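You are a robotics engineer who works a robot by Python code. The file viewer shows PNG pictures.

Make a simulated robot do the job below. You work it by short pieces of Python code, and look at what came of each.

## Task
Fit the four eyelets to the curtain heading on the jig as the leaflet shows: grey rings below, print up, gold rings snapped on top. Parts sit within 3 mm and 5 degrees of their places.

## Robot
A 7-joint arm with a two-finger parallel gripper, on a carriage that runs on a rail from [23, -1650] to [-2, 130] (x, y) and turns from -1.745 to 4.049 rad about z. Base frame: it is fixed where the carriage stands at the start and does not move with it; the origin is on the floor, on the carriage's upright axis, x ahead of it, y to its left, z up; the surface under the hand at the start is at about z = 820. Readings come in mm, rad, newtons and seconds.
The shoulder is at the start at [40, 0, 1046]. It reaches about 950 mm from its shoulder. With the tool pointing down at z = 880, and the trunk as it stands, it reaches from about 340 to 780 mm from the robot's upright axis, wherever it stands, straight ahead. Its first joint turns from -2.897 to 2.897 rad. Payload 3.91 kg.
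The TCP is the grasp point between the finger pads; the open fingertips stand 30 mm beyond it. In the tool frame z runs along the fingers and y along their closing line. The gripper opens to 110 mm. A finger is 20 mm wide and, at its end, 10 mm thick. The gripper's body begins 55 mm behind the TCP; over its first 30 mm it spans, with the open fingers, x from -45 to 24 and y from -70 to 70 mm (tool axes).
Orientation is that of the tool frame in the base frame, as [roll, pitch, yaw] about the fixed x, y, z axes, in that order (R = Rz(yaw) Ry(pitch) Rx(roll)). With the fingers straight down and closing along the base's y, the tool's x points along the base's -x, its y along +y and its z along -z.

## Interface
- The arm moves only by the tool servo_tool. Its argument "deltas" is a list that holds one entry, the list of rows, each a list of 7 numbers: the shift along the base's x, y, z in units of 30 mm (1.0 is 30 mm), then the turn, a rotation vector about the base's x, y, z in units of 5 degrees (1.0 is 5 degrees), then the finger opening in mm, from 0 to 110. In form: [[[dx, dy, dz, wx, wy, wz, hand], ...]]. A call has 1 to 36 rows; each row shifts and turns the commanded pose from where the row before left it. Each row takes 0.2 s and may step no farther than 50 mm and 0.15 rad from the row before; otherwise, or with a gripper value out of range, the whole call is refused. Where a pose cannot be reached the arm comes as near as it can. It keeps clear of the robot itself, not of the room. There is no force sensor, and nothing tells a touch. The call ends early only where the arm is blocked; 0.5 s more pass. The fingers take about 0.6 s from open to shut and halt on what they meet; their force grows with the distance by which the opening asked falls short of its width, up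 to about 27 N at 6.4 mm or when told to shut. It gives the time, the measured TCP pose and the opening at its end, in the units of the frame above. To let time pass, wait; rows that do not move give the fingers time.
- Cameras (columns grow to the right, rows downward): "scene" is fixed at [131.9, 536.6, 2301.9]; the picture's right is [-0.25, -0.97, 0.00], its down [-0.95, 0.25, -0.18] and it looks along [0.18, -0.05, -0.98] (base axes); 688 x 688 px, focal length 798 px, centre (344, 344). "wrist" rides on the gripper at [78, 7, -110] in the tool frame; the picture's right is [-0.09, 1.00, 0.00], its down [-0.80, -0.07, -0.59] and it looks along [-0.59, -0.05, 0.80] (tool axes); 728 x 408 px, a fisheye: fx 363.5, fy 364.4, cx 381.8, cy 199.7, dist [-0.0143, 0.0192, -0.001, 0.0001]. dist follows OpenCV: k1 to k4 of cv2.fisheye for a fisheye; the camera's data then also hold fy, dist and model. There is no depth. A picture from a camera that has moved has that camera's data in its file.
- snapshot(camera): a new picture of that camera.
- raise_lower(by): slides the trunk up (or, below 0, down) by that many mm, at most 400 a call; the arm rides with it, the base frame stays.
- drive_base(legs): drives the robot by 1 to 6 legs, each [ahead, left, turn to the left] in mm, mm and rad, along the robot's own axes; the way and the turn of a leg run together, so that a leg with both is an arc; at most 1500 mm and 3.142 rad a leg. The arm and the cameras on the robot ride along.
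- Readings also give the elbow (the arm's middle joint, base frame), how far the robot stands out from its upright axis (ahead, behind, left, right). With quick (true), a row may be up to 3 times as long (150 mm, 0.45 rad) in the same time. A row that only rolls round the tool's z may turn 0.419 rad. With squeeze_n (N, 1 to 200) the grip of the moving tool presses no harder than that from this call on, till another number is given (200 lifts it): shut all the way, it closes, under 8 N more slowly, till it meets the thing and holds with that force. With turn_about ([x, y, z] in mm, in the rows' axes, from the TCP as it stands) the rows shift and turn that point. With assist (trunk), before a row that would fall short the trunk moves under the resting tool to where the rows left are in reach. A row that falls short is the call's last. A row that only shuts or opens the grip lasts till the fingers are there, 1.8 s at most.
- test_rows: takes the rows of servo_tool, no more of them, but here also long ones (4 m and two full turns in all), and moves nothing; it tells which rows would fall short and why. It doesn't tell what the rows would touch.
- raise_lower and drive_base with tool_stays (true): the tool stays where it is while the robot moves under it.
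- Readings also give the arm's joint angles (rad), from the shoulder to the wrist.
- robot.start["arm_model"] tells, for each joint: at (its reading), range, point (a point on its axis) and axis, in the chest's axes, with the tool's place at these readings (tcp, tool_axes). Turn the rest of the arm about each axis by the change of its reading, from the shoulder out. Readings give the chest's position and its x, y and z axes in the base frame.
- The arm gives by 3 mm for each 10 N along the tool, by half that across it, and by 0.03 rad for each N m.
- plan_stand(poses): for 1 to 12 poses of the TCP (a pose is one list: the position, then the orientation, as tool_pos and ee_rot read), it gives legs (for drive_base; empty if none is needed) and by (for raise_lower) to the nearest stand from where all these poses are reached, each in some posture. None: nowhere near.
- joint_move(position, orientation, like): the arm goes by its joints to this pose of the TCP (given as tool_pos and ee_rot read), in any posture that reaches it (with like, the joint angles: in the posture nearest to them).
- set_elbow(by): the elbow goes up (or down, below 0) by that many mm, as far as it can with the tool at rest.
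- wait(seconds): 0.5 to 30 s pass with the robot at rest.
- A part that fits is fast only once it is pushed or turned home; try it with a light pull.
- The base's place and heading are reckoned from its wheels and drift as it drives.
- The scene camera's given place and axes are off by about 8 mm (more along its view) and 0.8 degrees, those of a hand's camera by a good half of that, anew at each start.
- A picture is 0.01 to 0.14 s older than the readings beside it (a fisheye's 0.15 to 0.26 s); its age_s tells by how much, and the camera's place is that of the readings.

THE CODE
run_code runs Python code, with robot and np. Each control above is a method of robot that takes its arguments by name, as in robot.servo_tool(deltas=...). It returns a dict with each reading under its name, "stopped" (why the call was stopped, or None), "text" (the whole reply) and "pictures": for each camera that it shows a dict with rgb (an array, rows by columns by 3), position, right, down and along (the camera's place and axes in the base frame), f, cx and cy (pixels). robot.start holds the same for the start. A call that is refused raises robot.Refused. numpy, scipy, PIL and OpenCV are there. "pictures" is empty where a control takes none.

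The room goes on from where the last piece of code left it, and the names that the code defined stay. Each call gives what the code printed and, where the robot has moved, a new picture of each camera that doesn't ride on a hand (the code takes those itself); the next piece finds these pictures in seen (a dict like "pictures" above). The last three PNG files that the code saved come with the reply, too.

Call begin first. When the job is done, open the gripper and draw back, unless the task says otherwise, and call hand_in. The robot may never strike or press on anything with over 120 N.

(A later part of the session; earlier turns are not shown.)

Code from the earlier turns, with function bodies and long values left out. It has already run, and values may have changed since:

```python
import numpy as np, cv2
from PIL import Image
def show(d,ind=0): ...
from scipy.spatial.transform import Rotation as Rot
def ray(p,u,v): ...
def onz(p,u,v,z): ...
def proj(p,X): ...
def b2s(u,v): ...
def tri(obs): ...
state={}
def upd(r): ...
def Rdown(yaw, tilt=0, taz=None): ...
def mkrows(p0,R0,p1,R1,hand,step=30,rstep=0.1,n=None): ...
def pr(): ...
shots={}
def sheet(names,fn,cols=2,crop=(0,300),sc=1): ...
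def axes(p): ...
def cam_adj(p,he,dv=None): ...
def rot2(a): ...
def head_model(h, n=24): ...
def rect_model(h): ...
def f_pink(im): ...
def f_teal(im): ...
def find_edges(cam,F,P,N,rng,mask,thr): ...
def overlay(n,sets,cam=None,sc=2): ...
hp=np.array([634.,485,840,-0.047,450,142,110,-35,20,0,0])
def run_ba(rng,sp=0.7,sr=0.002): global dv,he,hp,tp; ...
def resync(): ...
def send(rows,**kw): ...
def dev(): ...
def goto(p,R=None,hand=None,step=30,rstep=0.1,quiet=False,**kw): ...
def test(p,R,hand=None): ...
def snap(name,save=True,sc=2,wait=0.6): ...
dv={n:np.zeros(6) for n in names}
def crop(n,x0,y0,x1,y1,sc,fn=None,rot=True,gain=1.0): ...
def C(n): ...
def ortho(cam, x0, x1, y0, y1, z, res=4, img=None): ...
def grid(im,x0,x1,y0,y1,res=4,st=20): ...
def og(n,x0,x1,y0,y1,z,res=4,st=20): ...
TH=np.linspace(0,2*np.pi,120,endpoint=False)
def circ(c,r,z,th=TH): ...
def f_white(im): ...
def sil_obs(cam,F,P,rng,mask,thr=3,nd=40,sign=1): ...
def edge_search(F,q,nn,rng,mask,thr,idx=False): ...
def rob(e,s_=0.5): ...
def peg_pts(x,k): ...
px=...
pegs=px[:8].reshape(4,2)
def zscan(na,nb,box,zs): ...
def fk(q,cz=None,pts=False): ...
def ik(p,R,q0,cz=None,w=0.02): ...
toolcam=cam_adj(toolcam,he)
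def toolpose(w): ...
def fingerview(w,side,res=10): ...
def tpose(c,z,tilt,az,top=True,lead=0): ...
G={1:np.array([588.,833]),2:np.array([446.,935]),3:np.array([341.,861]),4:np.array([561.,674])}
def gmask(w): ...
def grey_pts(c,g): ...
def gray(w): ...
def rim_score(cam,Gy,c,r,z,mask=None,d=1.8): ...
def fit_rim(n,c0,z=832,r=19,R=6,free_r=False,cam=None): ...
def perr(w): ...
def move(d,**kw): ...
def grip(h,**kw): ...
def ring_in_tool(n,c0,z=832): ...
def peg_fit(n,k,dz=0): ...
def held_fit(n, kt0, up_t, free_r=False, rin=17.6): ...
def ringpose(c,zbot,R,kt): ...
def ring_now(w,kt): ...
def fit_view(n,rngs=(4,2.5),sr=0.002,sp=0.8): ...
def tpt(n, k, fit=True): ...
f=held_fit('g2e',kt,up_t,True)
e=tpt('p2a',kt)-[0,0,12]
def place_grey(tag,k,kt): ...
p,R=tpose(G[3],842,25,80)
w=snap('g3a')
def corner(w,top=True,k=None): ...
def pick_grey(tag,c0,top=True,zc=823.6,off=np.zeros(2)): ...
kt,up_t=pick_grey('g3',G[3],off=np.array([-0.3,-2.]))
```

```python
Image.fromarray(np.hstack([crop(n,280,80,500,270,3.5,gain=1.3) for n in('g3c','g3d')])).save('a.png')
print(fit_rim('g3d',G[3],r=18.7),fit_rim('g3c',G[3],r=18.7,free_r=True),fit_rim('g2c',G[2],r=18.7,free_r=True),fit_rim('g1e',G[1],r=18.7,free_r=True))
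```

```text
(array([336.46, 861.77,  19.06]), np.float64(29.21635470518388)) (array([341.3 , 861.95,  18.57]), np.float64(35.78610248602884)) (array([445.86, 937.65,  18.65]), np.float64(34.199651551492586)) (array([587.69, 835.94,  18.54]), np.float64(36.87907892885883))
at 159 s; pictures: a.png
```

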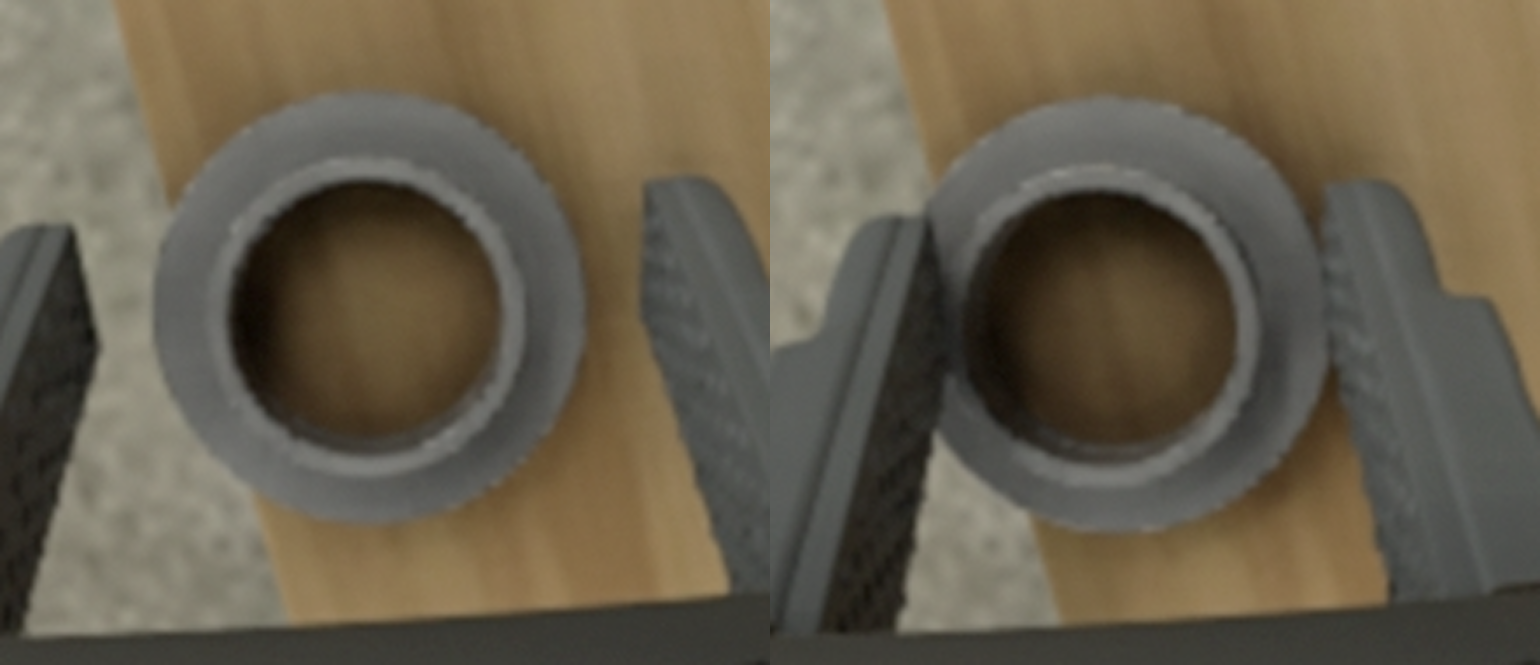

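```python
move([25,0,0.3],step=5); print(state['gap']); grip(72)
move([-4,0,14],step=5); w=snap('g3a',False); G[3]=fit_rim('g3a',np.array([361.,862]),r=18.7)[0][:2]; print(G[3])
kt,up_t=pick_grey('g3',G[3],zc=824.7,off=np.array([-0.3,-2.])); print(kt)
Image.fromarray(np.hstack([crop(n,280,80,500,270,2.3,gain=1.3) for n in('g3a','g3c','g3d')])).save('a.png')
```

```text
t 161.0 p [365.2 856.4 855.8] dev [0.44 0.1  1.11] [ 3.2   2.73 -2.74] gap 47.6 q [-0.4   1.17 -0.48  0.93  0.81  0.78  2.43] cz 1045.8
47.6
gap 71.7 dev [-0.66  1.    0.21] [ 1.07  2.19 -4.17]
t 163.2 p [360.3 855.8 869.4] dev [-0.46 -0.5   0.71] [ 1.39  3.98 -1.32] gap 71.7 q [-0.41  1.14 -0.49  0.95  0.8   0.79  2.43] cz 1045.8
[357.47 862.17]
t 164.6 p [357.5 859.3 860.7] dev [0.71 0.4  1.29] [ 1.23  3.09 -0.74] gap 71.7 q [-0.42  1.16 -0.48  0.94  0.8   0.78  2.44] cz 1045.8
[357.18 861.99 827.99] [357.06 861.19]
t 166.0 p [358.5 857.3 857. ] dev [ 1.79 -1.04  0.88] [ 1.23  3.09 -0.74] gap 71.7 q [-0.41  1.16 -0.48  0.95  0.8   0.77  2.43] cz 1045.8
[357.81 859.99 824.08]
gap 39.3 dev [ 2.09 -1.14  0.88] [ 1.23  3.09 -0.74]
[-4.46 -0.22 23.82]
at 169 s; pictures: scene, a.png
```

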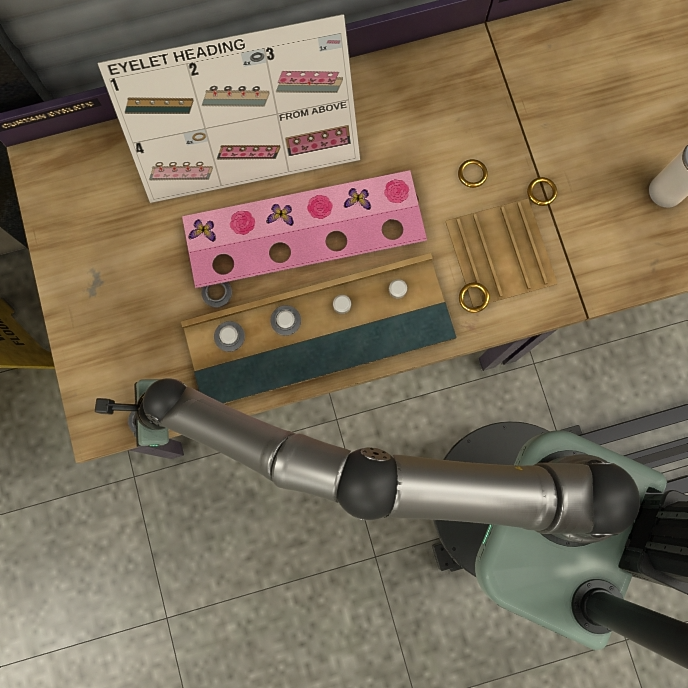

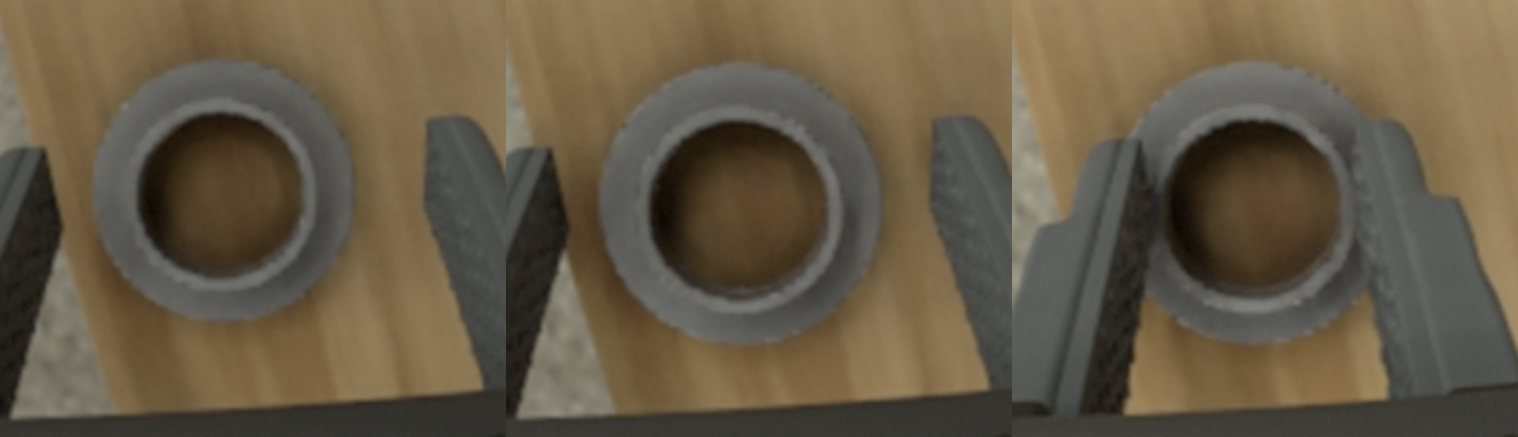

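```python
move([0,0,15],step=8); move([40,0,50],step=15); w=snap('g3e',False)
f=held_fit('g3e',kt,up_t,True); print(f); kt=f[0]
R=Rdown(58-180,25,58)
p=ringpose(pegs[2],890,R,kt); print(test(p,R)); goto(p,R)
p=ringpose(pegs[2],858,R,kt); goto(p,R,step=12); w=snap('p3a'); e=tpt('p3a',kt)-[0,0,12]; print(e,pegs[2])
Image.fromarray(np.hstack([crop(n,280,80,500,270,2.3) for n in('g3d','g3e','p3a')])).save('a.png')
```

```text
t 170.3 p [356.7 858.6 872.7] dev [-0.01  0.26  1.58] [ 1.23  3.09 -0.74] gap 39.3 q [-0.42  1.14 -0.49  0.94  0.79  0.8   2.45] cz 1045.8
t 171.6 p [395.5 857.  923.4] dev [-1.21 -1.34  2.28] [ 0.25  3.26 -2.75] gap 39.3 q [-0.35  1.15 -0.52  0.78  0.76  0.94  2.49] cz 1045.8
(array([-4.44, -0.03, 23.83]), np.float64(17.403664052602558), 46, np.float64(0.47514019921255796))
every row is in reach
t 175.4 p [471.5 442.6 926. ] dev [ 1.56 -3.24  0.53] [-3.11  1.31 -0.54] gap 39.2 q [ 0.    0.5  -0.48  2.02  1.04  0.51  1.73] cz 1045.5
t 176.3 p [469.8 443.1 894.7] dev [-0.14 -2.74  1.23] [-3.11  1.31 -0.54] gap 39.3 q [ 0.06  0.55 -0.4   2.03  1.16  0.45  1.61] cz 1045.5
[472.5  447.09 858.76] [473.11 450.98]
at 177 s; pictures: scene, p3a.png, a.png
```

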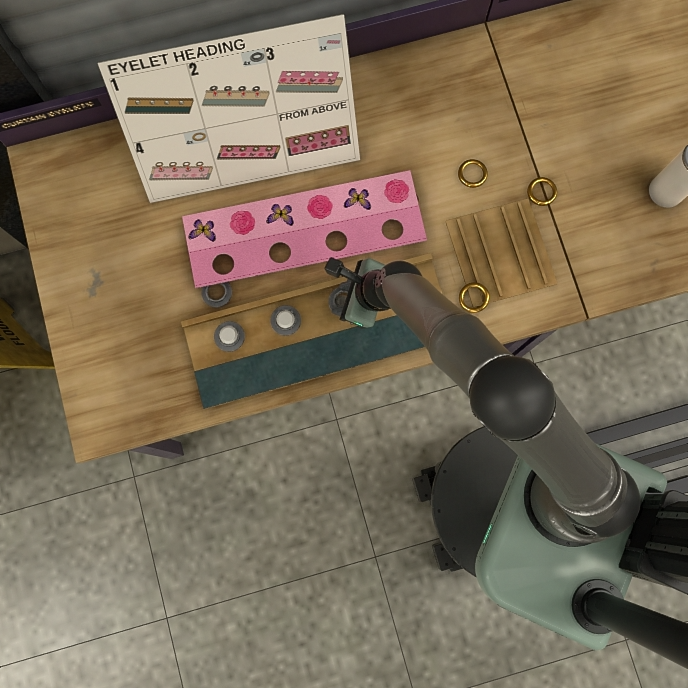

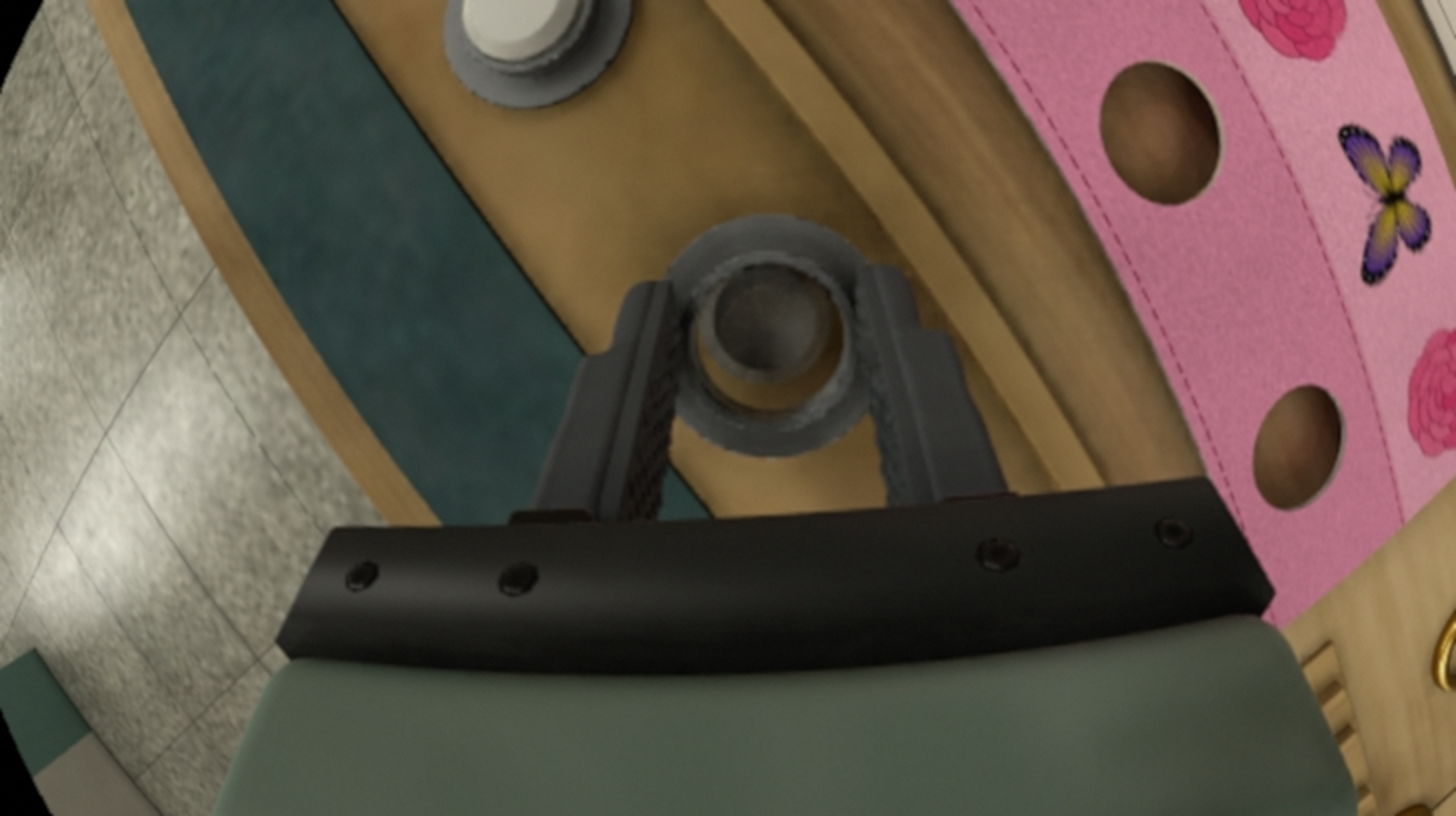

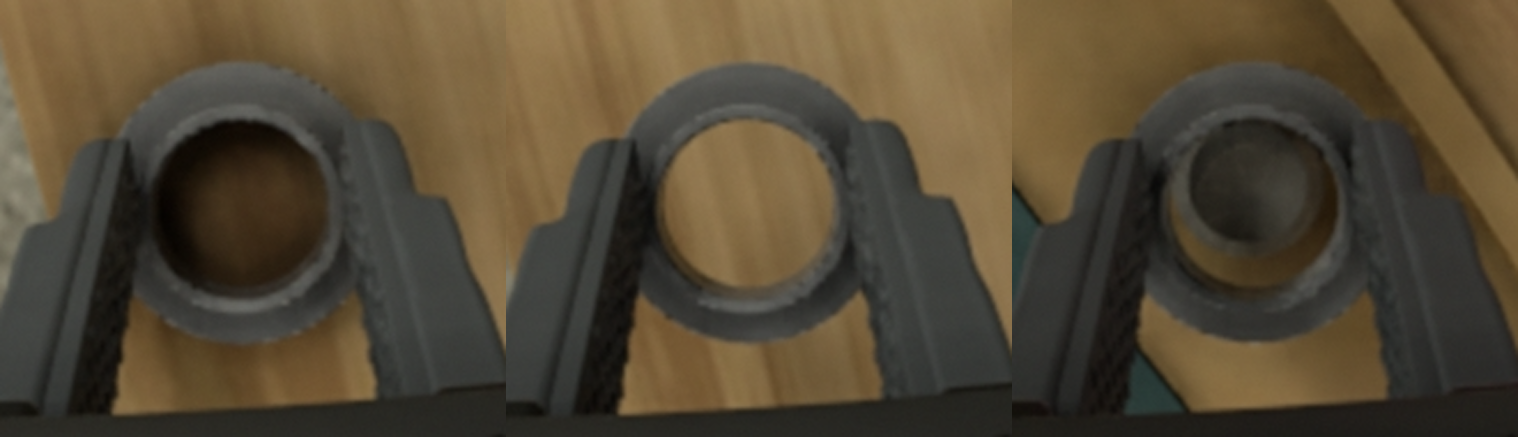

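```python
def align(tag,k,target,tol=0.6,n=4,gain=0.9,step=5):
    # bring tool point k to the world target, by the camera's refined pose
    for i in range(n):
        snap(tag,False); e=tpt(tag,k); d=np.array(target)-e; print('  align',e,d)
        if np.hypot(*d[:2])<tol and abs(d[2])<1.5: break
        if i<n-1: move(d*np.array([gain,gain,1]),step=step,quiet=True)
    return e
align('p3a',kt,[*pegs[2],854+12])
place_grey('p3',2,kt)
for n in['p1a','p1f','c4','c5','c3']:
    print(n,fit_rim(n,np.array([561.,674]),r=18.7))
```

```text
align [472.56 447.16 870.86] [ 0.55  3.82 -4.86]
  align [472.81 451.89 864.76] [ 0.3  -0.91  1.24]
  align [473.62 450.7  866.89] [-0.5   0.28 -0.89]
t 180.5 p [469.3 447.6 885.6] dev [-0.9  -1.14  1.65] [-3.11  1.31 -0.54] gap 39.3 q [ 0.07  0.57 -0.38  2.03  1.19  0.43  1.58] cz 1045.5
[471.39 451.29 849.28]
t 182.0 p [471.  446.7 875. ] dev [-0.24 -1.85 -0.67] [ 2.41  4.47 -0.93] gap 39.3 q [ 0.1   0.59 -0.36  2.03  1.23  0.42  1.54] cz 1045.5
[472.68 451.26 839.84]
t 183.5 p [471.1 447.6 868.6] dev [-0.14 -0.95  0.37] [1.08 4.24 2.65] gap 39.3 q [ 0.11  0.6  -0.34  2.02  1.25  0.41  1.51] cz 1045.5
[473.18 451.44 832.69]
gap 49.6 dev [-0.14 -0.75 -0.83] [-0.73  3.23  0.8 ]
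t 187.2 p [471.  448.6 892. ] dev [-0.24  0.05 -1.23] [ 0.    0.63 -0.04] gap 49.6 q [ 0.06  0.56 -0.4   2.02  1.16  0.45  1.61] cz 1045.5
t 188.1 p [471.  449.2 933.4] dev [-0.24  0.65  0.17] [1.45 2.94 0.23] gap 69.9 q [-0.02  0.49 -0.49  2.    1.01  0.52  1.77] cz 1045.5
p1a (array([561.67, 675.64,  19.11]), np.float64(27.515035360844767))
p1f (array([562.36, 675.93,  18.71]), np.float64(15.59059834328759))
c4 (array([561.79, 675.47,  18.46]), np.float64(16.99757260107967))
c5 (array([561.87, 675.09,  18.62]), np.float64(17.347690785123252))
c3 (array([561.  , 675.  ,  18.75]), np.float64(4.907190598969915))
at 189 s; pictures: scene, a.png
```

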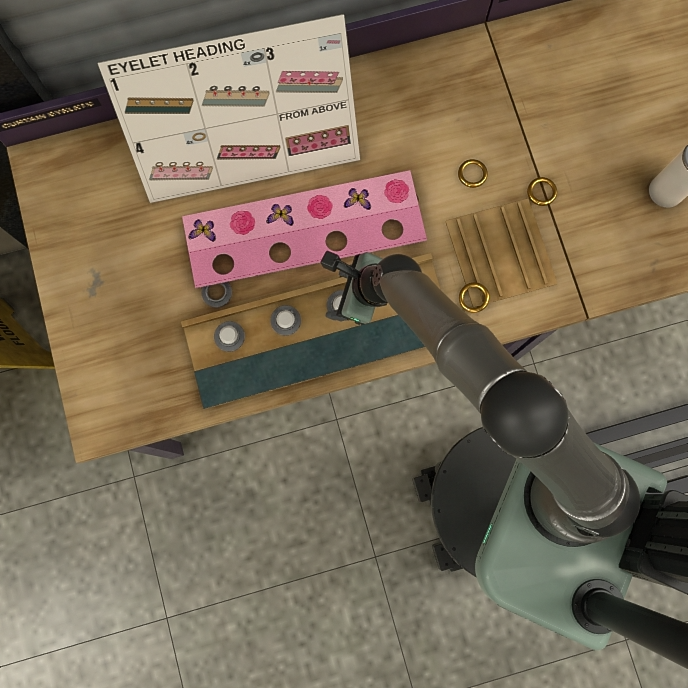

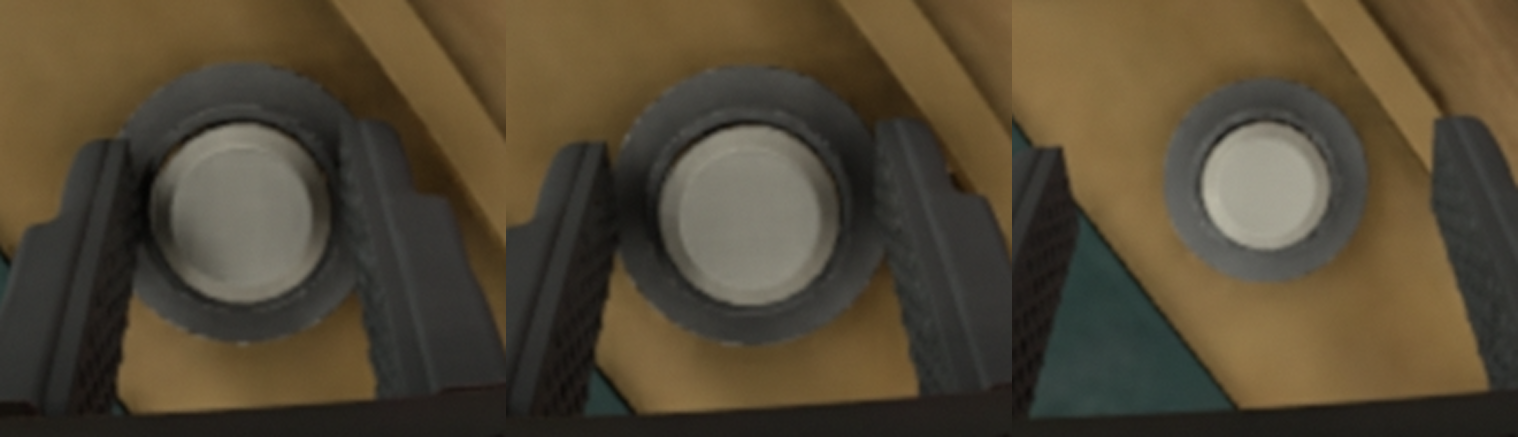

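```python
G[4]=np.array([561.8,675.5])
goto([480,500,980],Rdown(-60,10,0))
p,R=tpose(G[4]-[10,0],900,25,-3,top=False); print(test(p,R)); goto(p,R,hand=64)
p,R=tpose(G[4]-[12,0],852,25,-3,top=False); print(test(p,R)); goto(p,R,step=15); w=snap('g4a')
KC=np.array([9.7,0,30.]); print(tpt('g4a',KC),fit_rim('g4a',G[4],r=18.7))
for tilt,y in[(25,745),(25,755)]:
    p,R=tpose([550,y],826,tilt,-3,top=False); print(test(p,R),ik(p,R,state['q']))
Image.fromarray(np.hstack([og('g4a',490,590,640,770,840,4,10),og('p1a',490,590,640,770,840,4,10),og('c9',490,590,640,770,840,4,10)])).save('b.png')
```

```text
t 191.4 p [479.  501.8 980.8] dev [-1.   1.8  0.8] [ 2.09  2.26 -0.87] gap 69.9 q [-0.23  0.6  -0.59  1.65  0.29  0.86  1.49] cz 1045.5
every row is in reach
t 194.3 p [547.1 675.6 931.6] dev [-1.09 -0.09  0.18] [ 2.53  3.2  -2.14] gap 63.6 q [-0.19  1.02 -0.43  1.    0.02  0.9   0.93] cz 1045.5
every row is in reach
t 195.6 p [545.2 676.2 883.3] dev [-0.99  0.51 -0.12] [ 2.53  3.2  -2.14] gap 63.6 q [-0.19  1.07 -0.43  1.03  0.03  0.82  0.95] cz 1045.5
[549.18 675.04 852.14] (array([561.47, 676.13,  19.22]), np.float64(18.429707640505722))
every row is in reach (array([-0.15,  1.35, -0.42,  0.49,  0.04,  1.08,  1.02]), np.float64(0.0007493086430540818))
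every row is in reach (array([-0.1 ,  1.48, -0.42,  0.2 ,  0.04,  1.23,  1.04]), np.float64(0.3186547435830008))
at 196 s; pictures: scene, g4a.png, b.png
```

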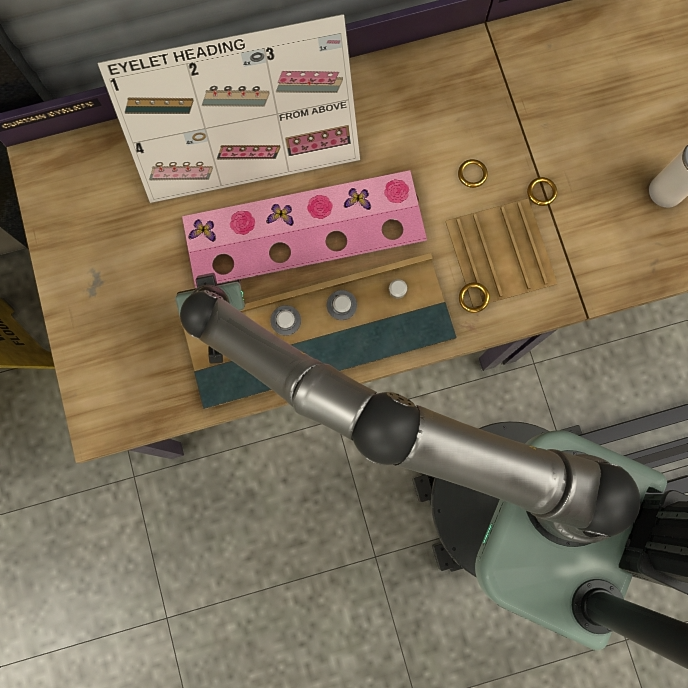

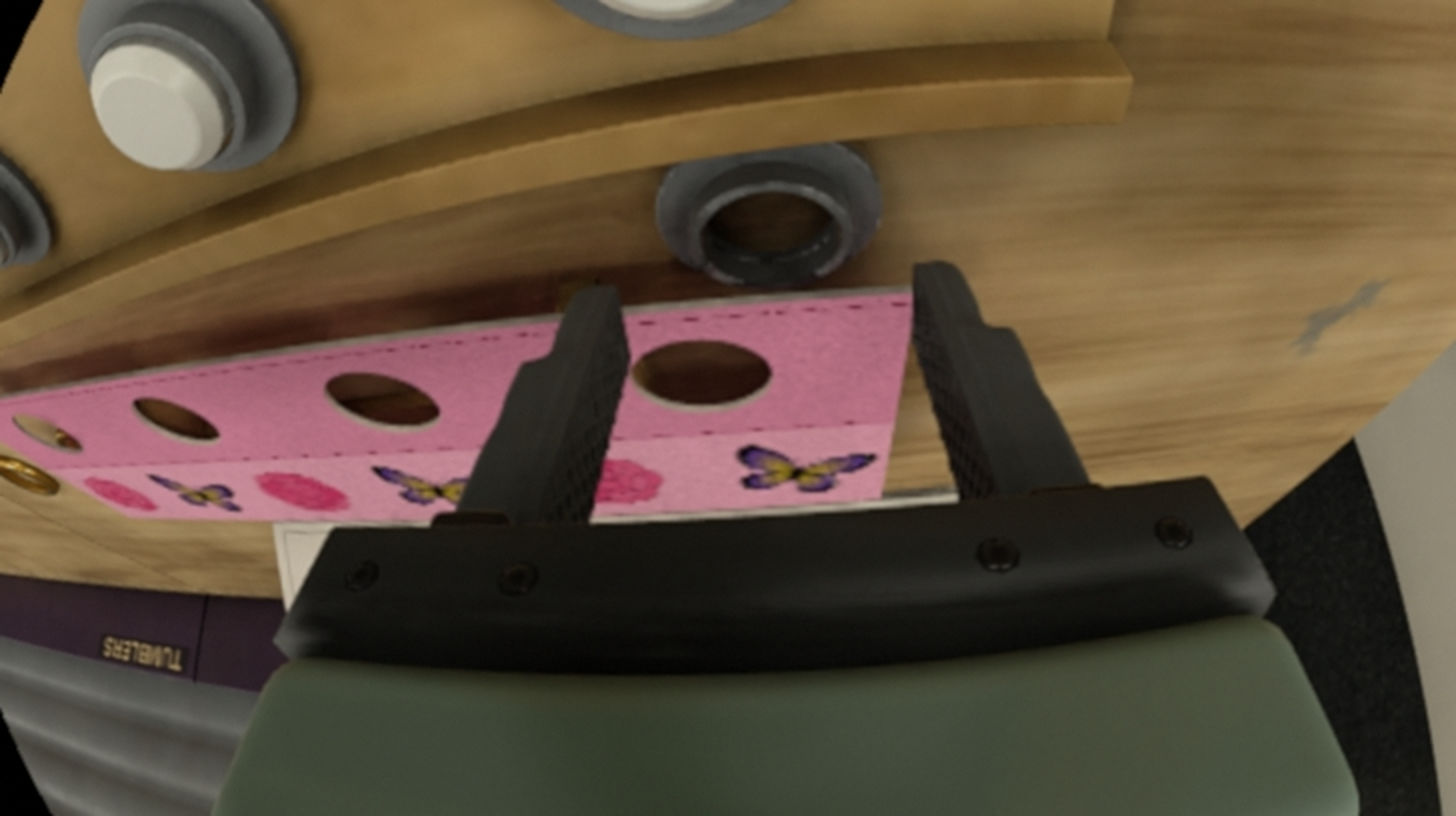

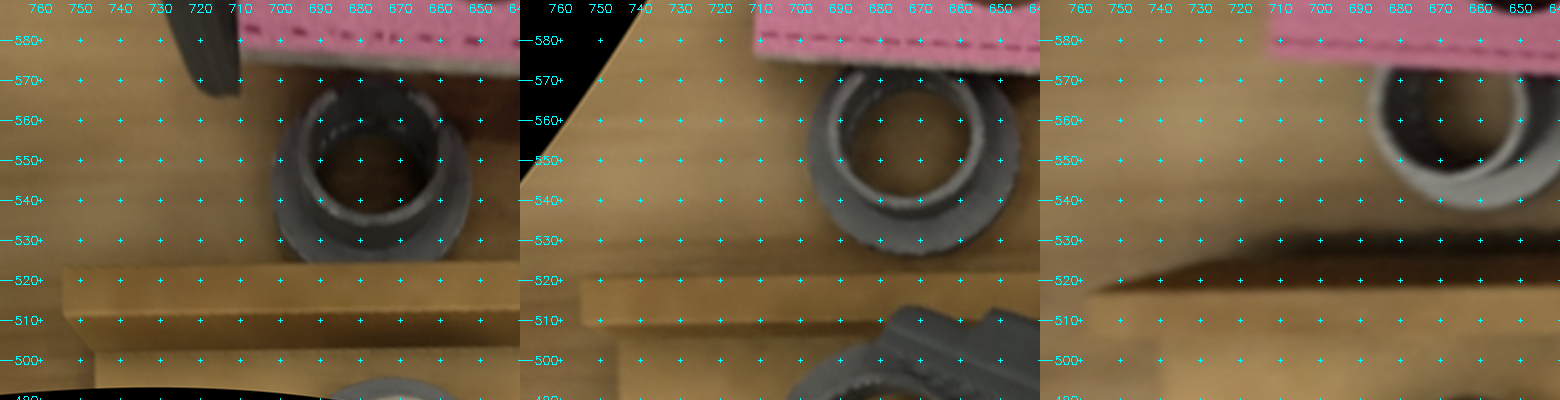

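```python
goto(state['cp']+[1,0.5,-20],step=7,quiet=True)
align('g4b',KC,[551.5,675.9,827],tol=1,n=2)
e=align('g4c',KC,[555.5,675.9,825],tol=1,n=2,step=2)
print(fit_rim('g4c',G[4],r=18.7))
grip(0,squeeze_n=15); w=snap('g4d',False)
Image.fromarray(np.hstack([crop(n,260,60,500,270,3.2,gain=1.5) for n in('g4c','g4d')])).save('a.png')
print(fit_rim('g4d',G[4],r=18.7),tpt('g4d',KC))
```

```text
align [550.34 675.52 832.63] [ 1.16  0.38 -5.63]
  align [551.47 674.4  826.97] [0.03 1.5  0.03]
  align [551.53 674.43 826.98] [ 3.97  1.47 -1.98]
  align [554.98 677.08 824.98] [ 0.52 -1.18  0.02]
(array([561.4 , 676.16,  19.09]), np.float64(14.514394686974198))
gap 39.0 dev [-0.21 -0.65  1.29] [ 2.53  3.2  -3.14]
(array([561.91, 677.26,  18.91]), np.float64(10.604056084438541)) [555.07 677.06 825.14]
at 204 s; pictures: scene, a.png
```

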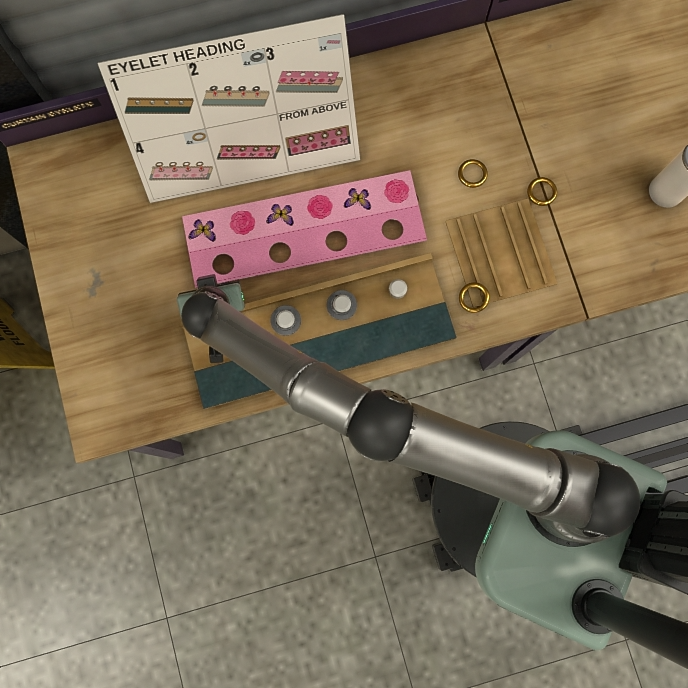

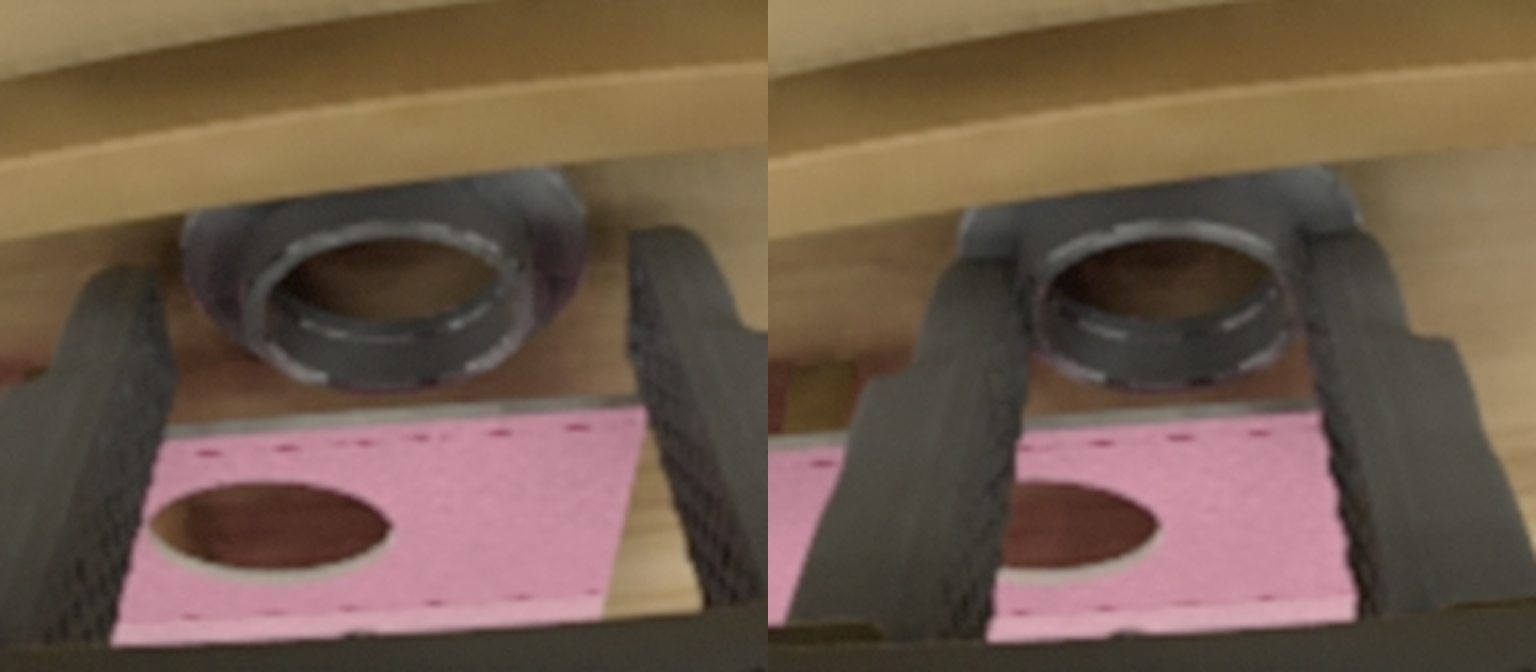

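```python
c=C('g4d'); kt=toolcam['position']+axes(toolcam)@(axes(c).T@(np.array([561.8,677.2,832])-c['position'])); up_t=axes(toolcam)@(axes(c).T@np.array([0,0,1.])); print(kt,up_t)
move([-4,0,2.5],step=3); move([-4,30,0],step=8); move([0,30,0],step=8); snap('g4e',False); print(tpt('g4e',kt))
Image.fromarray(crop('g4e',160,40,600,270,3.2,gain=1.5)).save('a.png')
```

```text
[ 0.73  0.53 26.59] [-0.42  0.   -0.91]
t 204.5 p [547.6 677.8 860. ] dev [-0.21 -0.05  1.69] [ 2.53  3.2  -3.14] gap 39.0 q [-0.19  1.11 -0.42  1.01  0.03  0.79  0.96] cz 1045.5
t 205.6 p [542.4 706.3 857.9] dev [-1.41 -1.55 -0.41] [-0.19  6.35 -4.48] gap 39.0 q [-0.19  1.18 -0.42  0.87  0.04  0.88  0.99] cz 1045.5
t 206.9 p [543.4 735.8 859. ] dev [-0.41 -2.05  0.69] [ 0.88  6.29 -3.98] gap 39.0 q [-0.17  1.29 -0.42  0.62  0.04  1.02  1.02] cz 1045.5
[554.57 735.7  834.54]
at 207 s; pictures: scene, a.png
```

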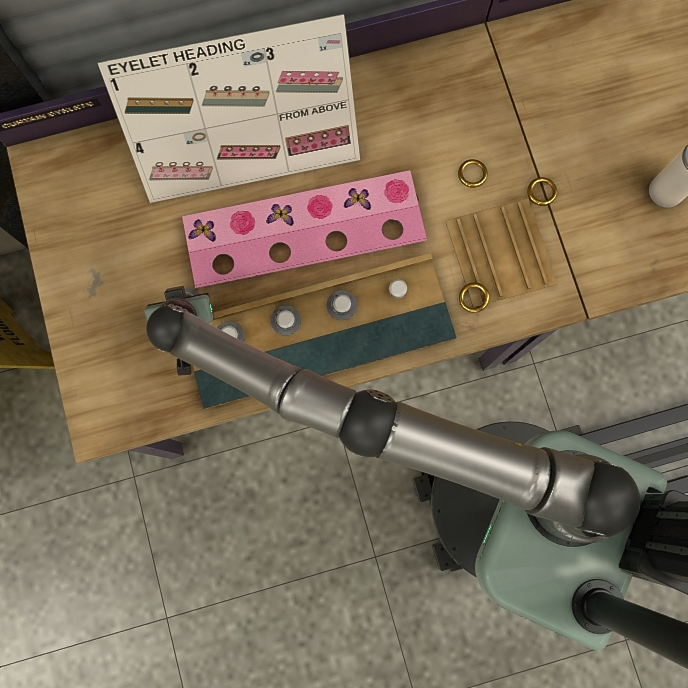

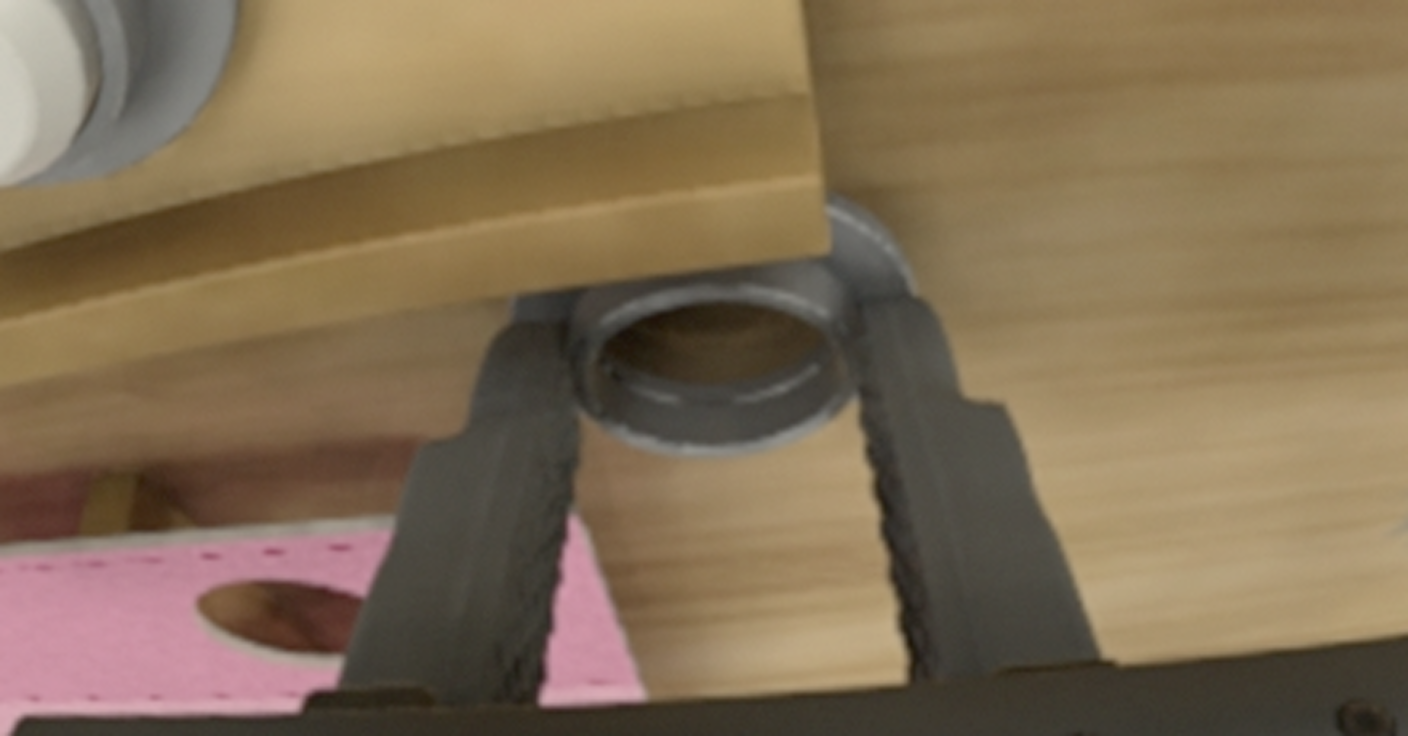

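```python
move([-2,3,3],step=4); move([0,0,30],step=6); move([-30,-30,35],step=20)
R=state['cR']; kt[1]=0.1
p=ringpose(pegs[3],890,R,kt); print(test(p,R)); goto(p,R)
w=snap('g4f',False)
p=ringpose(pegs[3],858,R,kt); goto(p,R,step=12)
align('p4a',kt,[*pegs[3],854+12])
def tool_ring(kt,up,rs=((18.7,0),(28.5,9.5))):
    e1=np.array([0,1.,0]); e2=np.cross(up,e1)
    return [kt-h*up+r*(np.cos(TH[::4])[:,None]*e1+np.sin(TH[::4])[:,None]*e2) for r,h in rs]
a=overlay('g4f',tool_ring(kt,up_t),cam=toolcam,sc=4)[300:900,1150:1950]
b=overlay('p4a',[peg_pts(px,3)[::4]],sc=4)[300:900,1150:1950]
Image.fromarray(np.hstack([a,b])).save('a.png')
```

```text
t 208.2 p [540.3 740.3 862.1] dev [-1.51 -0.55  0.79] [ 2.58  4.2  -3.14] gap 39.0 q [-0.17  1.29 -0.42  0.61  0.04  1.03  1.02] cz 1045.5
t 209.7 p [541.3 741.3 890.8] dev [-0.51  0.45 -0.51] [ 0.82  5.3  -2.98] gap 39.0 q [-0.17  1.27 -0.42  0.58  0.04  1.08  1.01] cz 1045.5
t 210.8 p [512.1 713.4 926.4] dev [0.29 2.55 0.09] [ 2.47  2.2  -2.14] gap 39.0 q [-0.26  1.05 -0.44  0.96  0.02  0.94  1.  ] cz 1045.5
every row is in reach
t 213.8 p [462.2 341.7 927.2] dev [-1.79  0.3   0.79] [ 2.58  4.2  -2.14] gap 39.0 q [-0.08  0.4  -0.54  2.19 -0.08  0.23  0.63] cz 1045.0
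t 215.4 p [461.6 342.5 894.2] dev [-2.39  1.1  -0.21] [ 2.59  4.2  -4.14] gap 39.0 q [-0.04  0.47 -0.5   2.2  -0.05  0.14  0.62] cz 1045.0
  align [472.33 341.34 870.21] [ 2.23 -0.4  -4.21]
  align [474.73 340.58 866.09] [-0.17  0.36 -0.09]
at 217 s; pictures: scene, a.png
```

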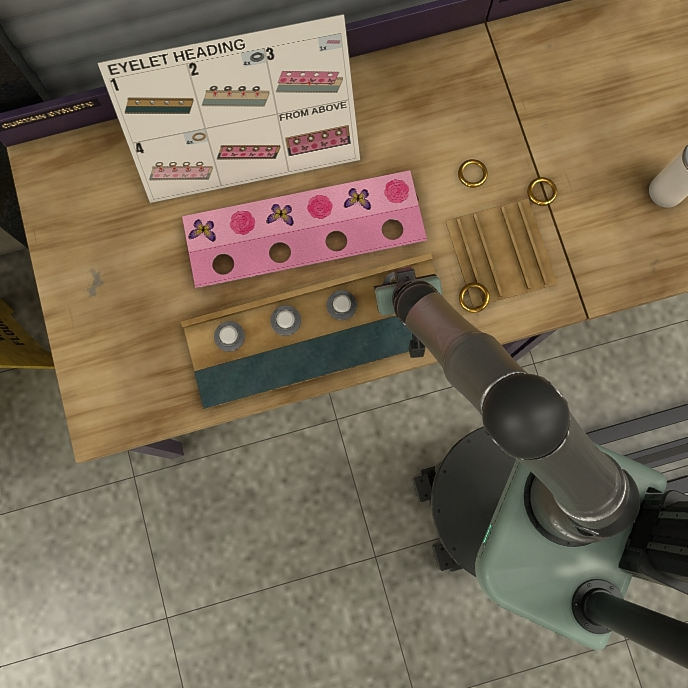

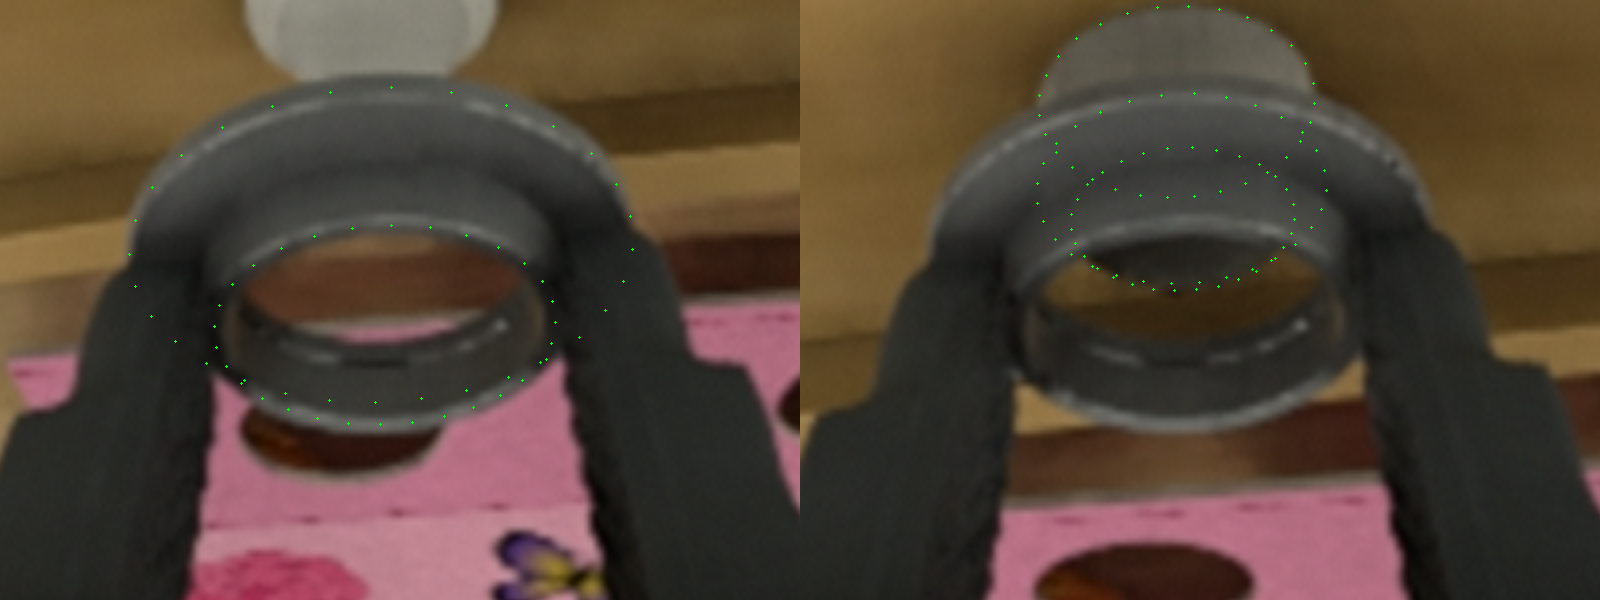

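```python
place_grey('p4',3,kt)
goto([500,480,980],Rdown(0,-8),hand=110); snap('all4')
```

```text
t 217.8 p [464.7 342.3 884.6] dev [-1.14  0.9  -0.52] [ 1.73  5.25 -2.56] gap 39.0 q [-0.02  0.5  -0.48  2.2  -0.05  0.12  0.62] cz 1045.0
[473.54 340.07 848.71]
t 219.2 p [464.2 342.3 876.8] dev [-2.25  0.38 -0.61] [ 3.66  7.14 -2.73] gap 39.0 q [-0.    0.51 -0.46  2.2  -0.04  0.11  0.62] cz 1045.0
[474.24 340.56 841.01]
t 220.8 p [464.2 341.8 869.3] dev [-2.25 -0.12  0.5 ] [ 1.84  7.24 -3.56] gap 39.0 q [ 0.    0.53 -0.45  2.2  -0.04  0.08  0.62] cz 1045.0
[474.18 340.56 831.98]
gap 49.5 dev [-1.15  0.38 -0.3 ] [-1.48 -0.59 -2.91]
t 224.4 p [464.7 342.6 892.7] dev [-1.75  0.68 -1.1 ] [-1.48 -0.59 -2.91] gap 49.5 q [-0.04  0.48 -0.5   2.2  -0.05  0.14  0.62] cz 1045.0
t 225.2 p [463.3 341.7 931.4] dev [-3.15 -0.22 -2.4 ] [ 0.5  -0.7  -1.98] gap 69.6 q [-0.09  0.39 -0.56  2.19 -0.07  0.24  0.62] cz 1045.0
t 227.4 p [498.9 480.2 978.1] dev [-1.1  0.2 -1.9] [-5.53  2.39 -3.81] gap 109.8 q [ 0.17  0.68 -0.23  1.41  0.23  1.21  0.44] cz 1045.0
at 228 s; pictures: scene, a.png, all4.png
```

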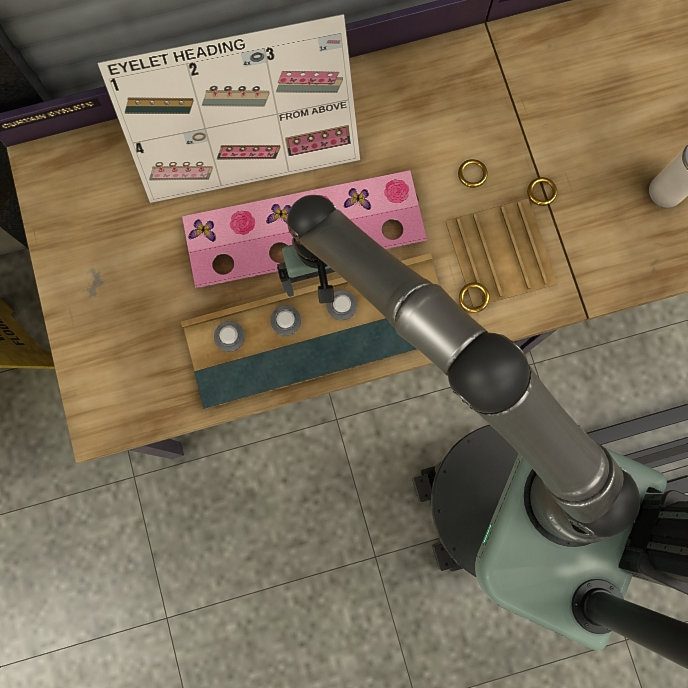

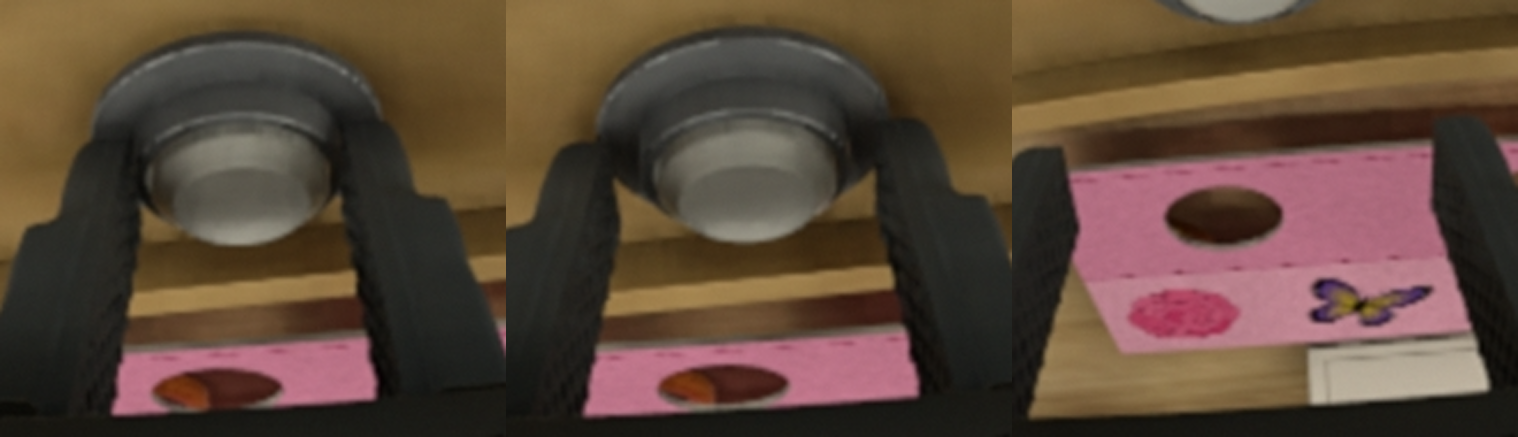

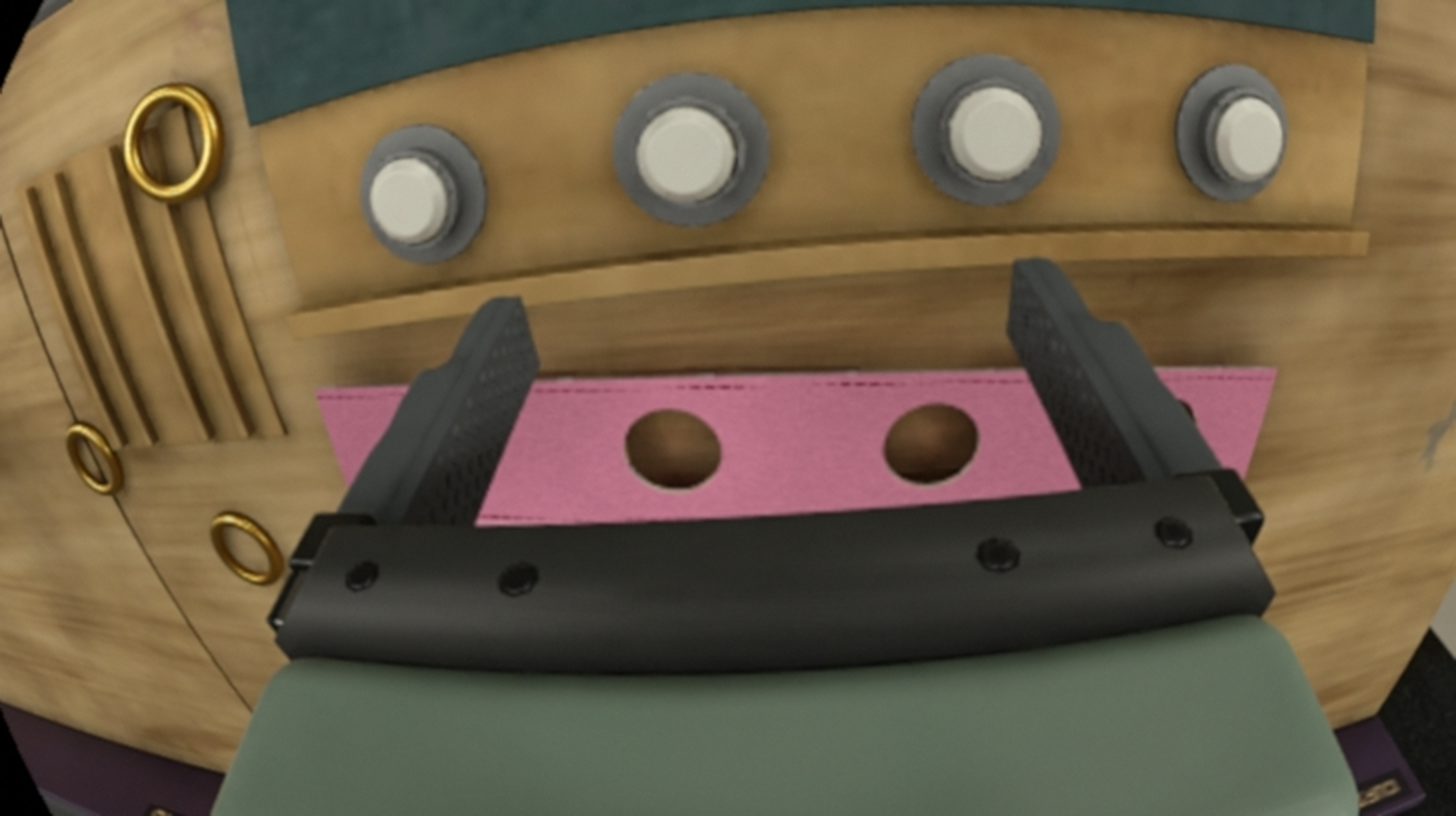

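```python
dv['all4']=fit_view('all4'); print(dv['all4'])
gp=np.array([28.5,834.3,19.9,843.9,831.8])
Image.fromarray(overlay('all4',[grey_pts(pegs[k],gp)[120::5] for k in range(4)],sc=3)[50:450,500:2000]).save('a.png')
ya=np.degrees(hp[3]); mid=hp[:2]+rot2(hp[3])@[hp[7],0]; print(mid,ya)
KT=np.array([0,0,30.])
R=Rdown(ya); goto([*mid,905],R,hand=98)
goto([*mid,882],R,step=10)
align('h_a',KT,[*mid,848],tol=0.8)
print(np.degrees((Rot.from_matrix(axes(C('h_a'))@axes(toolcam).T)*R.inv()).as_rotvec()))
Image.fromarray(overlay('h_a',[head_model(hp)[0]],sc=2)).save('b.png')
```

```text
[-0.    0.   -0.   -0.27  0.07  0.11]
[598.9  484.11] -3.0290902068346197
t 229.5 p [596.8 482.9 903.6] dev [-2.1  -1.21 -1.4 ] [ 2.92  5.85 -5.73] gap 98.1 q [ 0.24  0.93 -0.25  1.15  0.23  1.09  0.44] cz 1045.0
t 230.6 p [597.9 483.9 882. ] dev [-1.   -0.21 -0.  ] [ 2.92  5.85 -5.73] gap 98.1 q [ 0.24  0.96 -0.24  1.15  0.24  1.06  0.44] cz 1045.0
  align [598.01 482.22 851.21] [ 0.89  1.88 -3.21]
  align [598.72 485.17 848.33] [ 0.18 -1.06 -0.33]
  align [599.45 483.91 848.32] [-0.55  0.2  -0.32]
[ 0.12  0.27 -0.24]
at 233 s; pictures: scene, a.png, b.png
```

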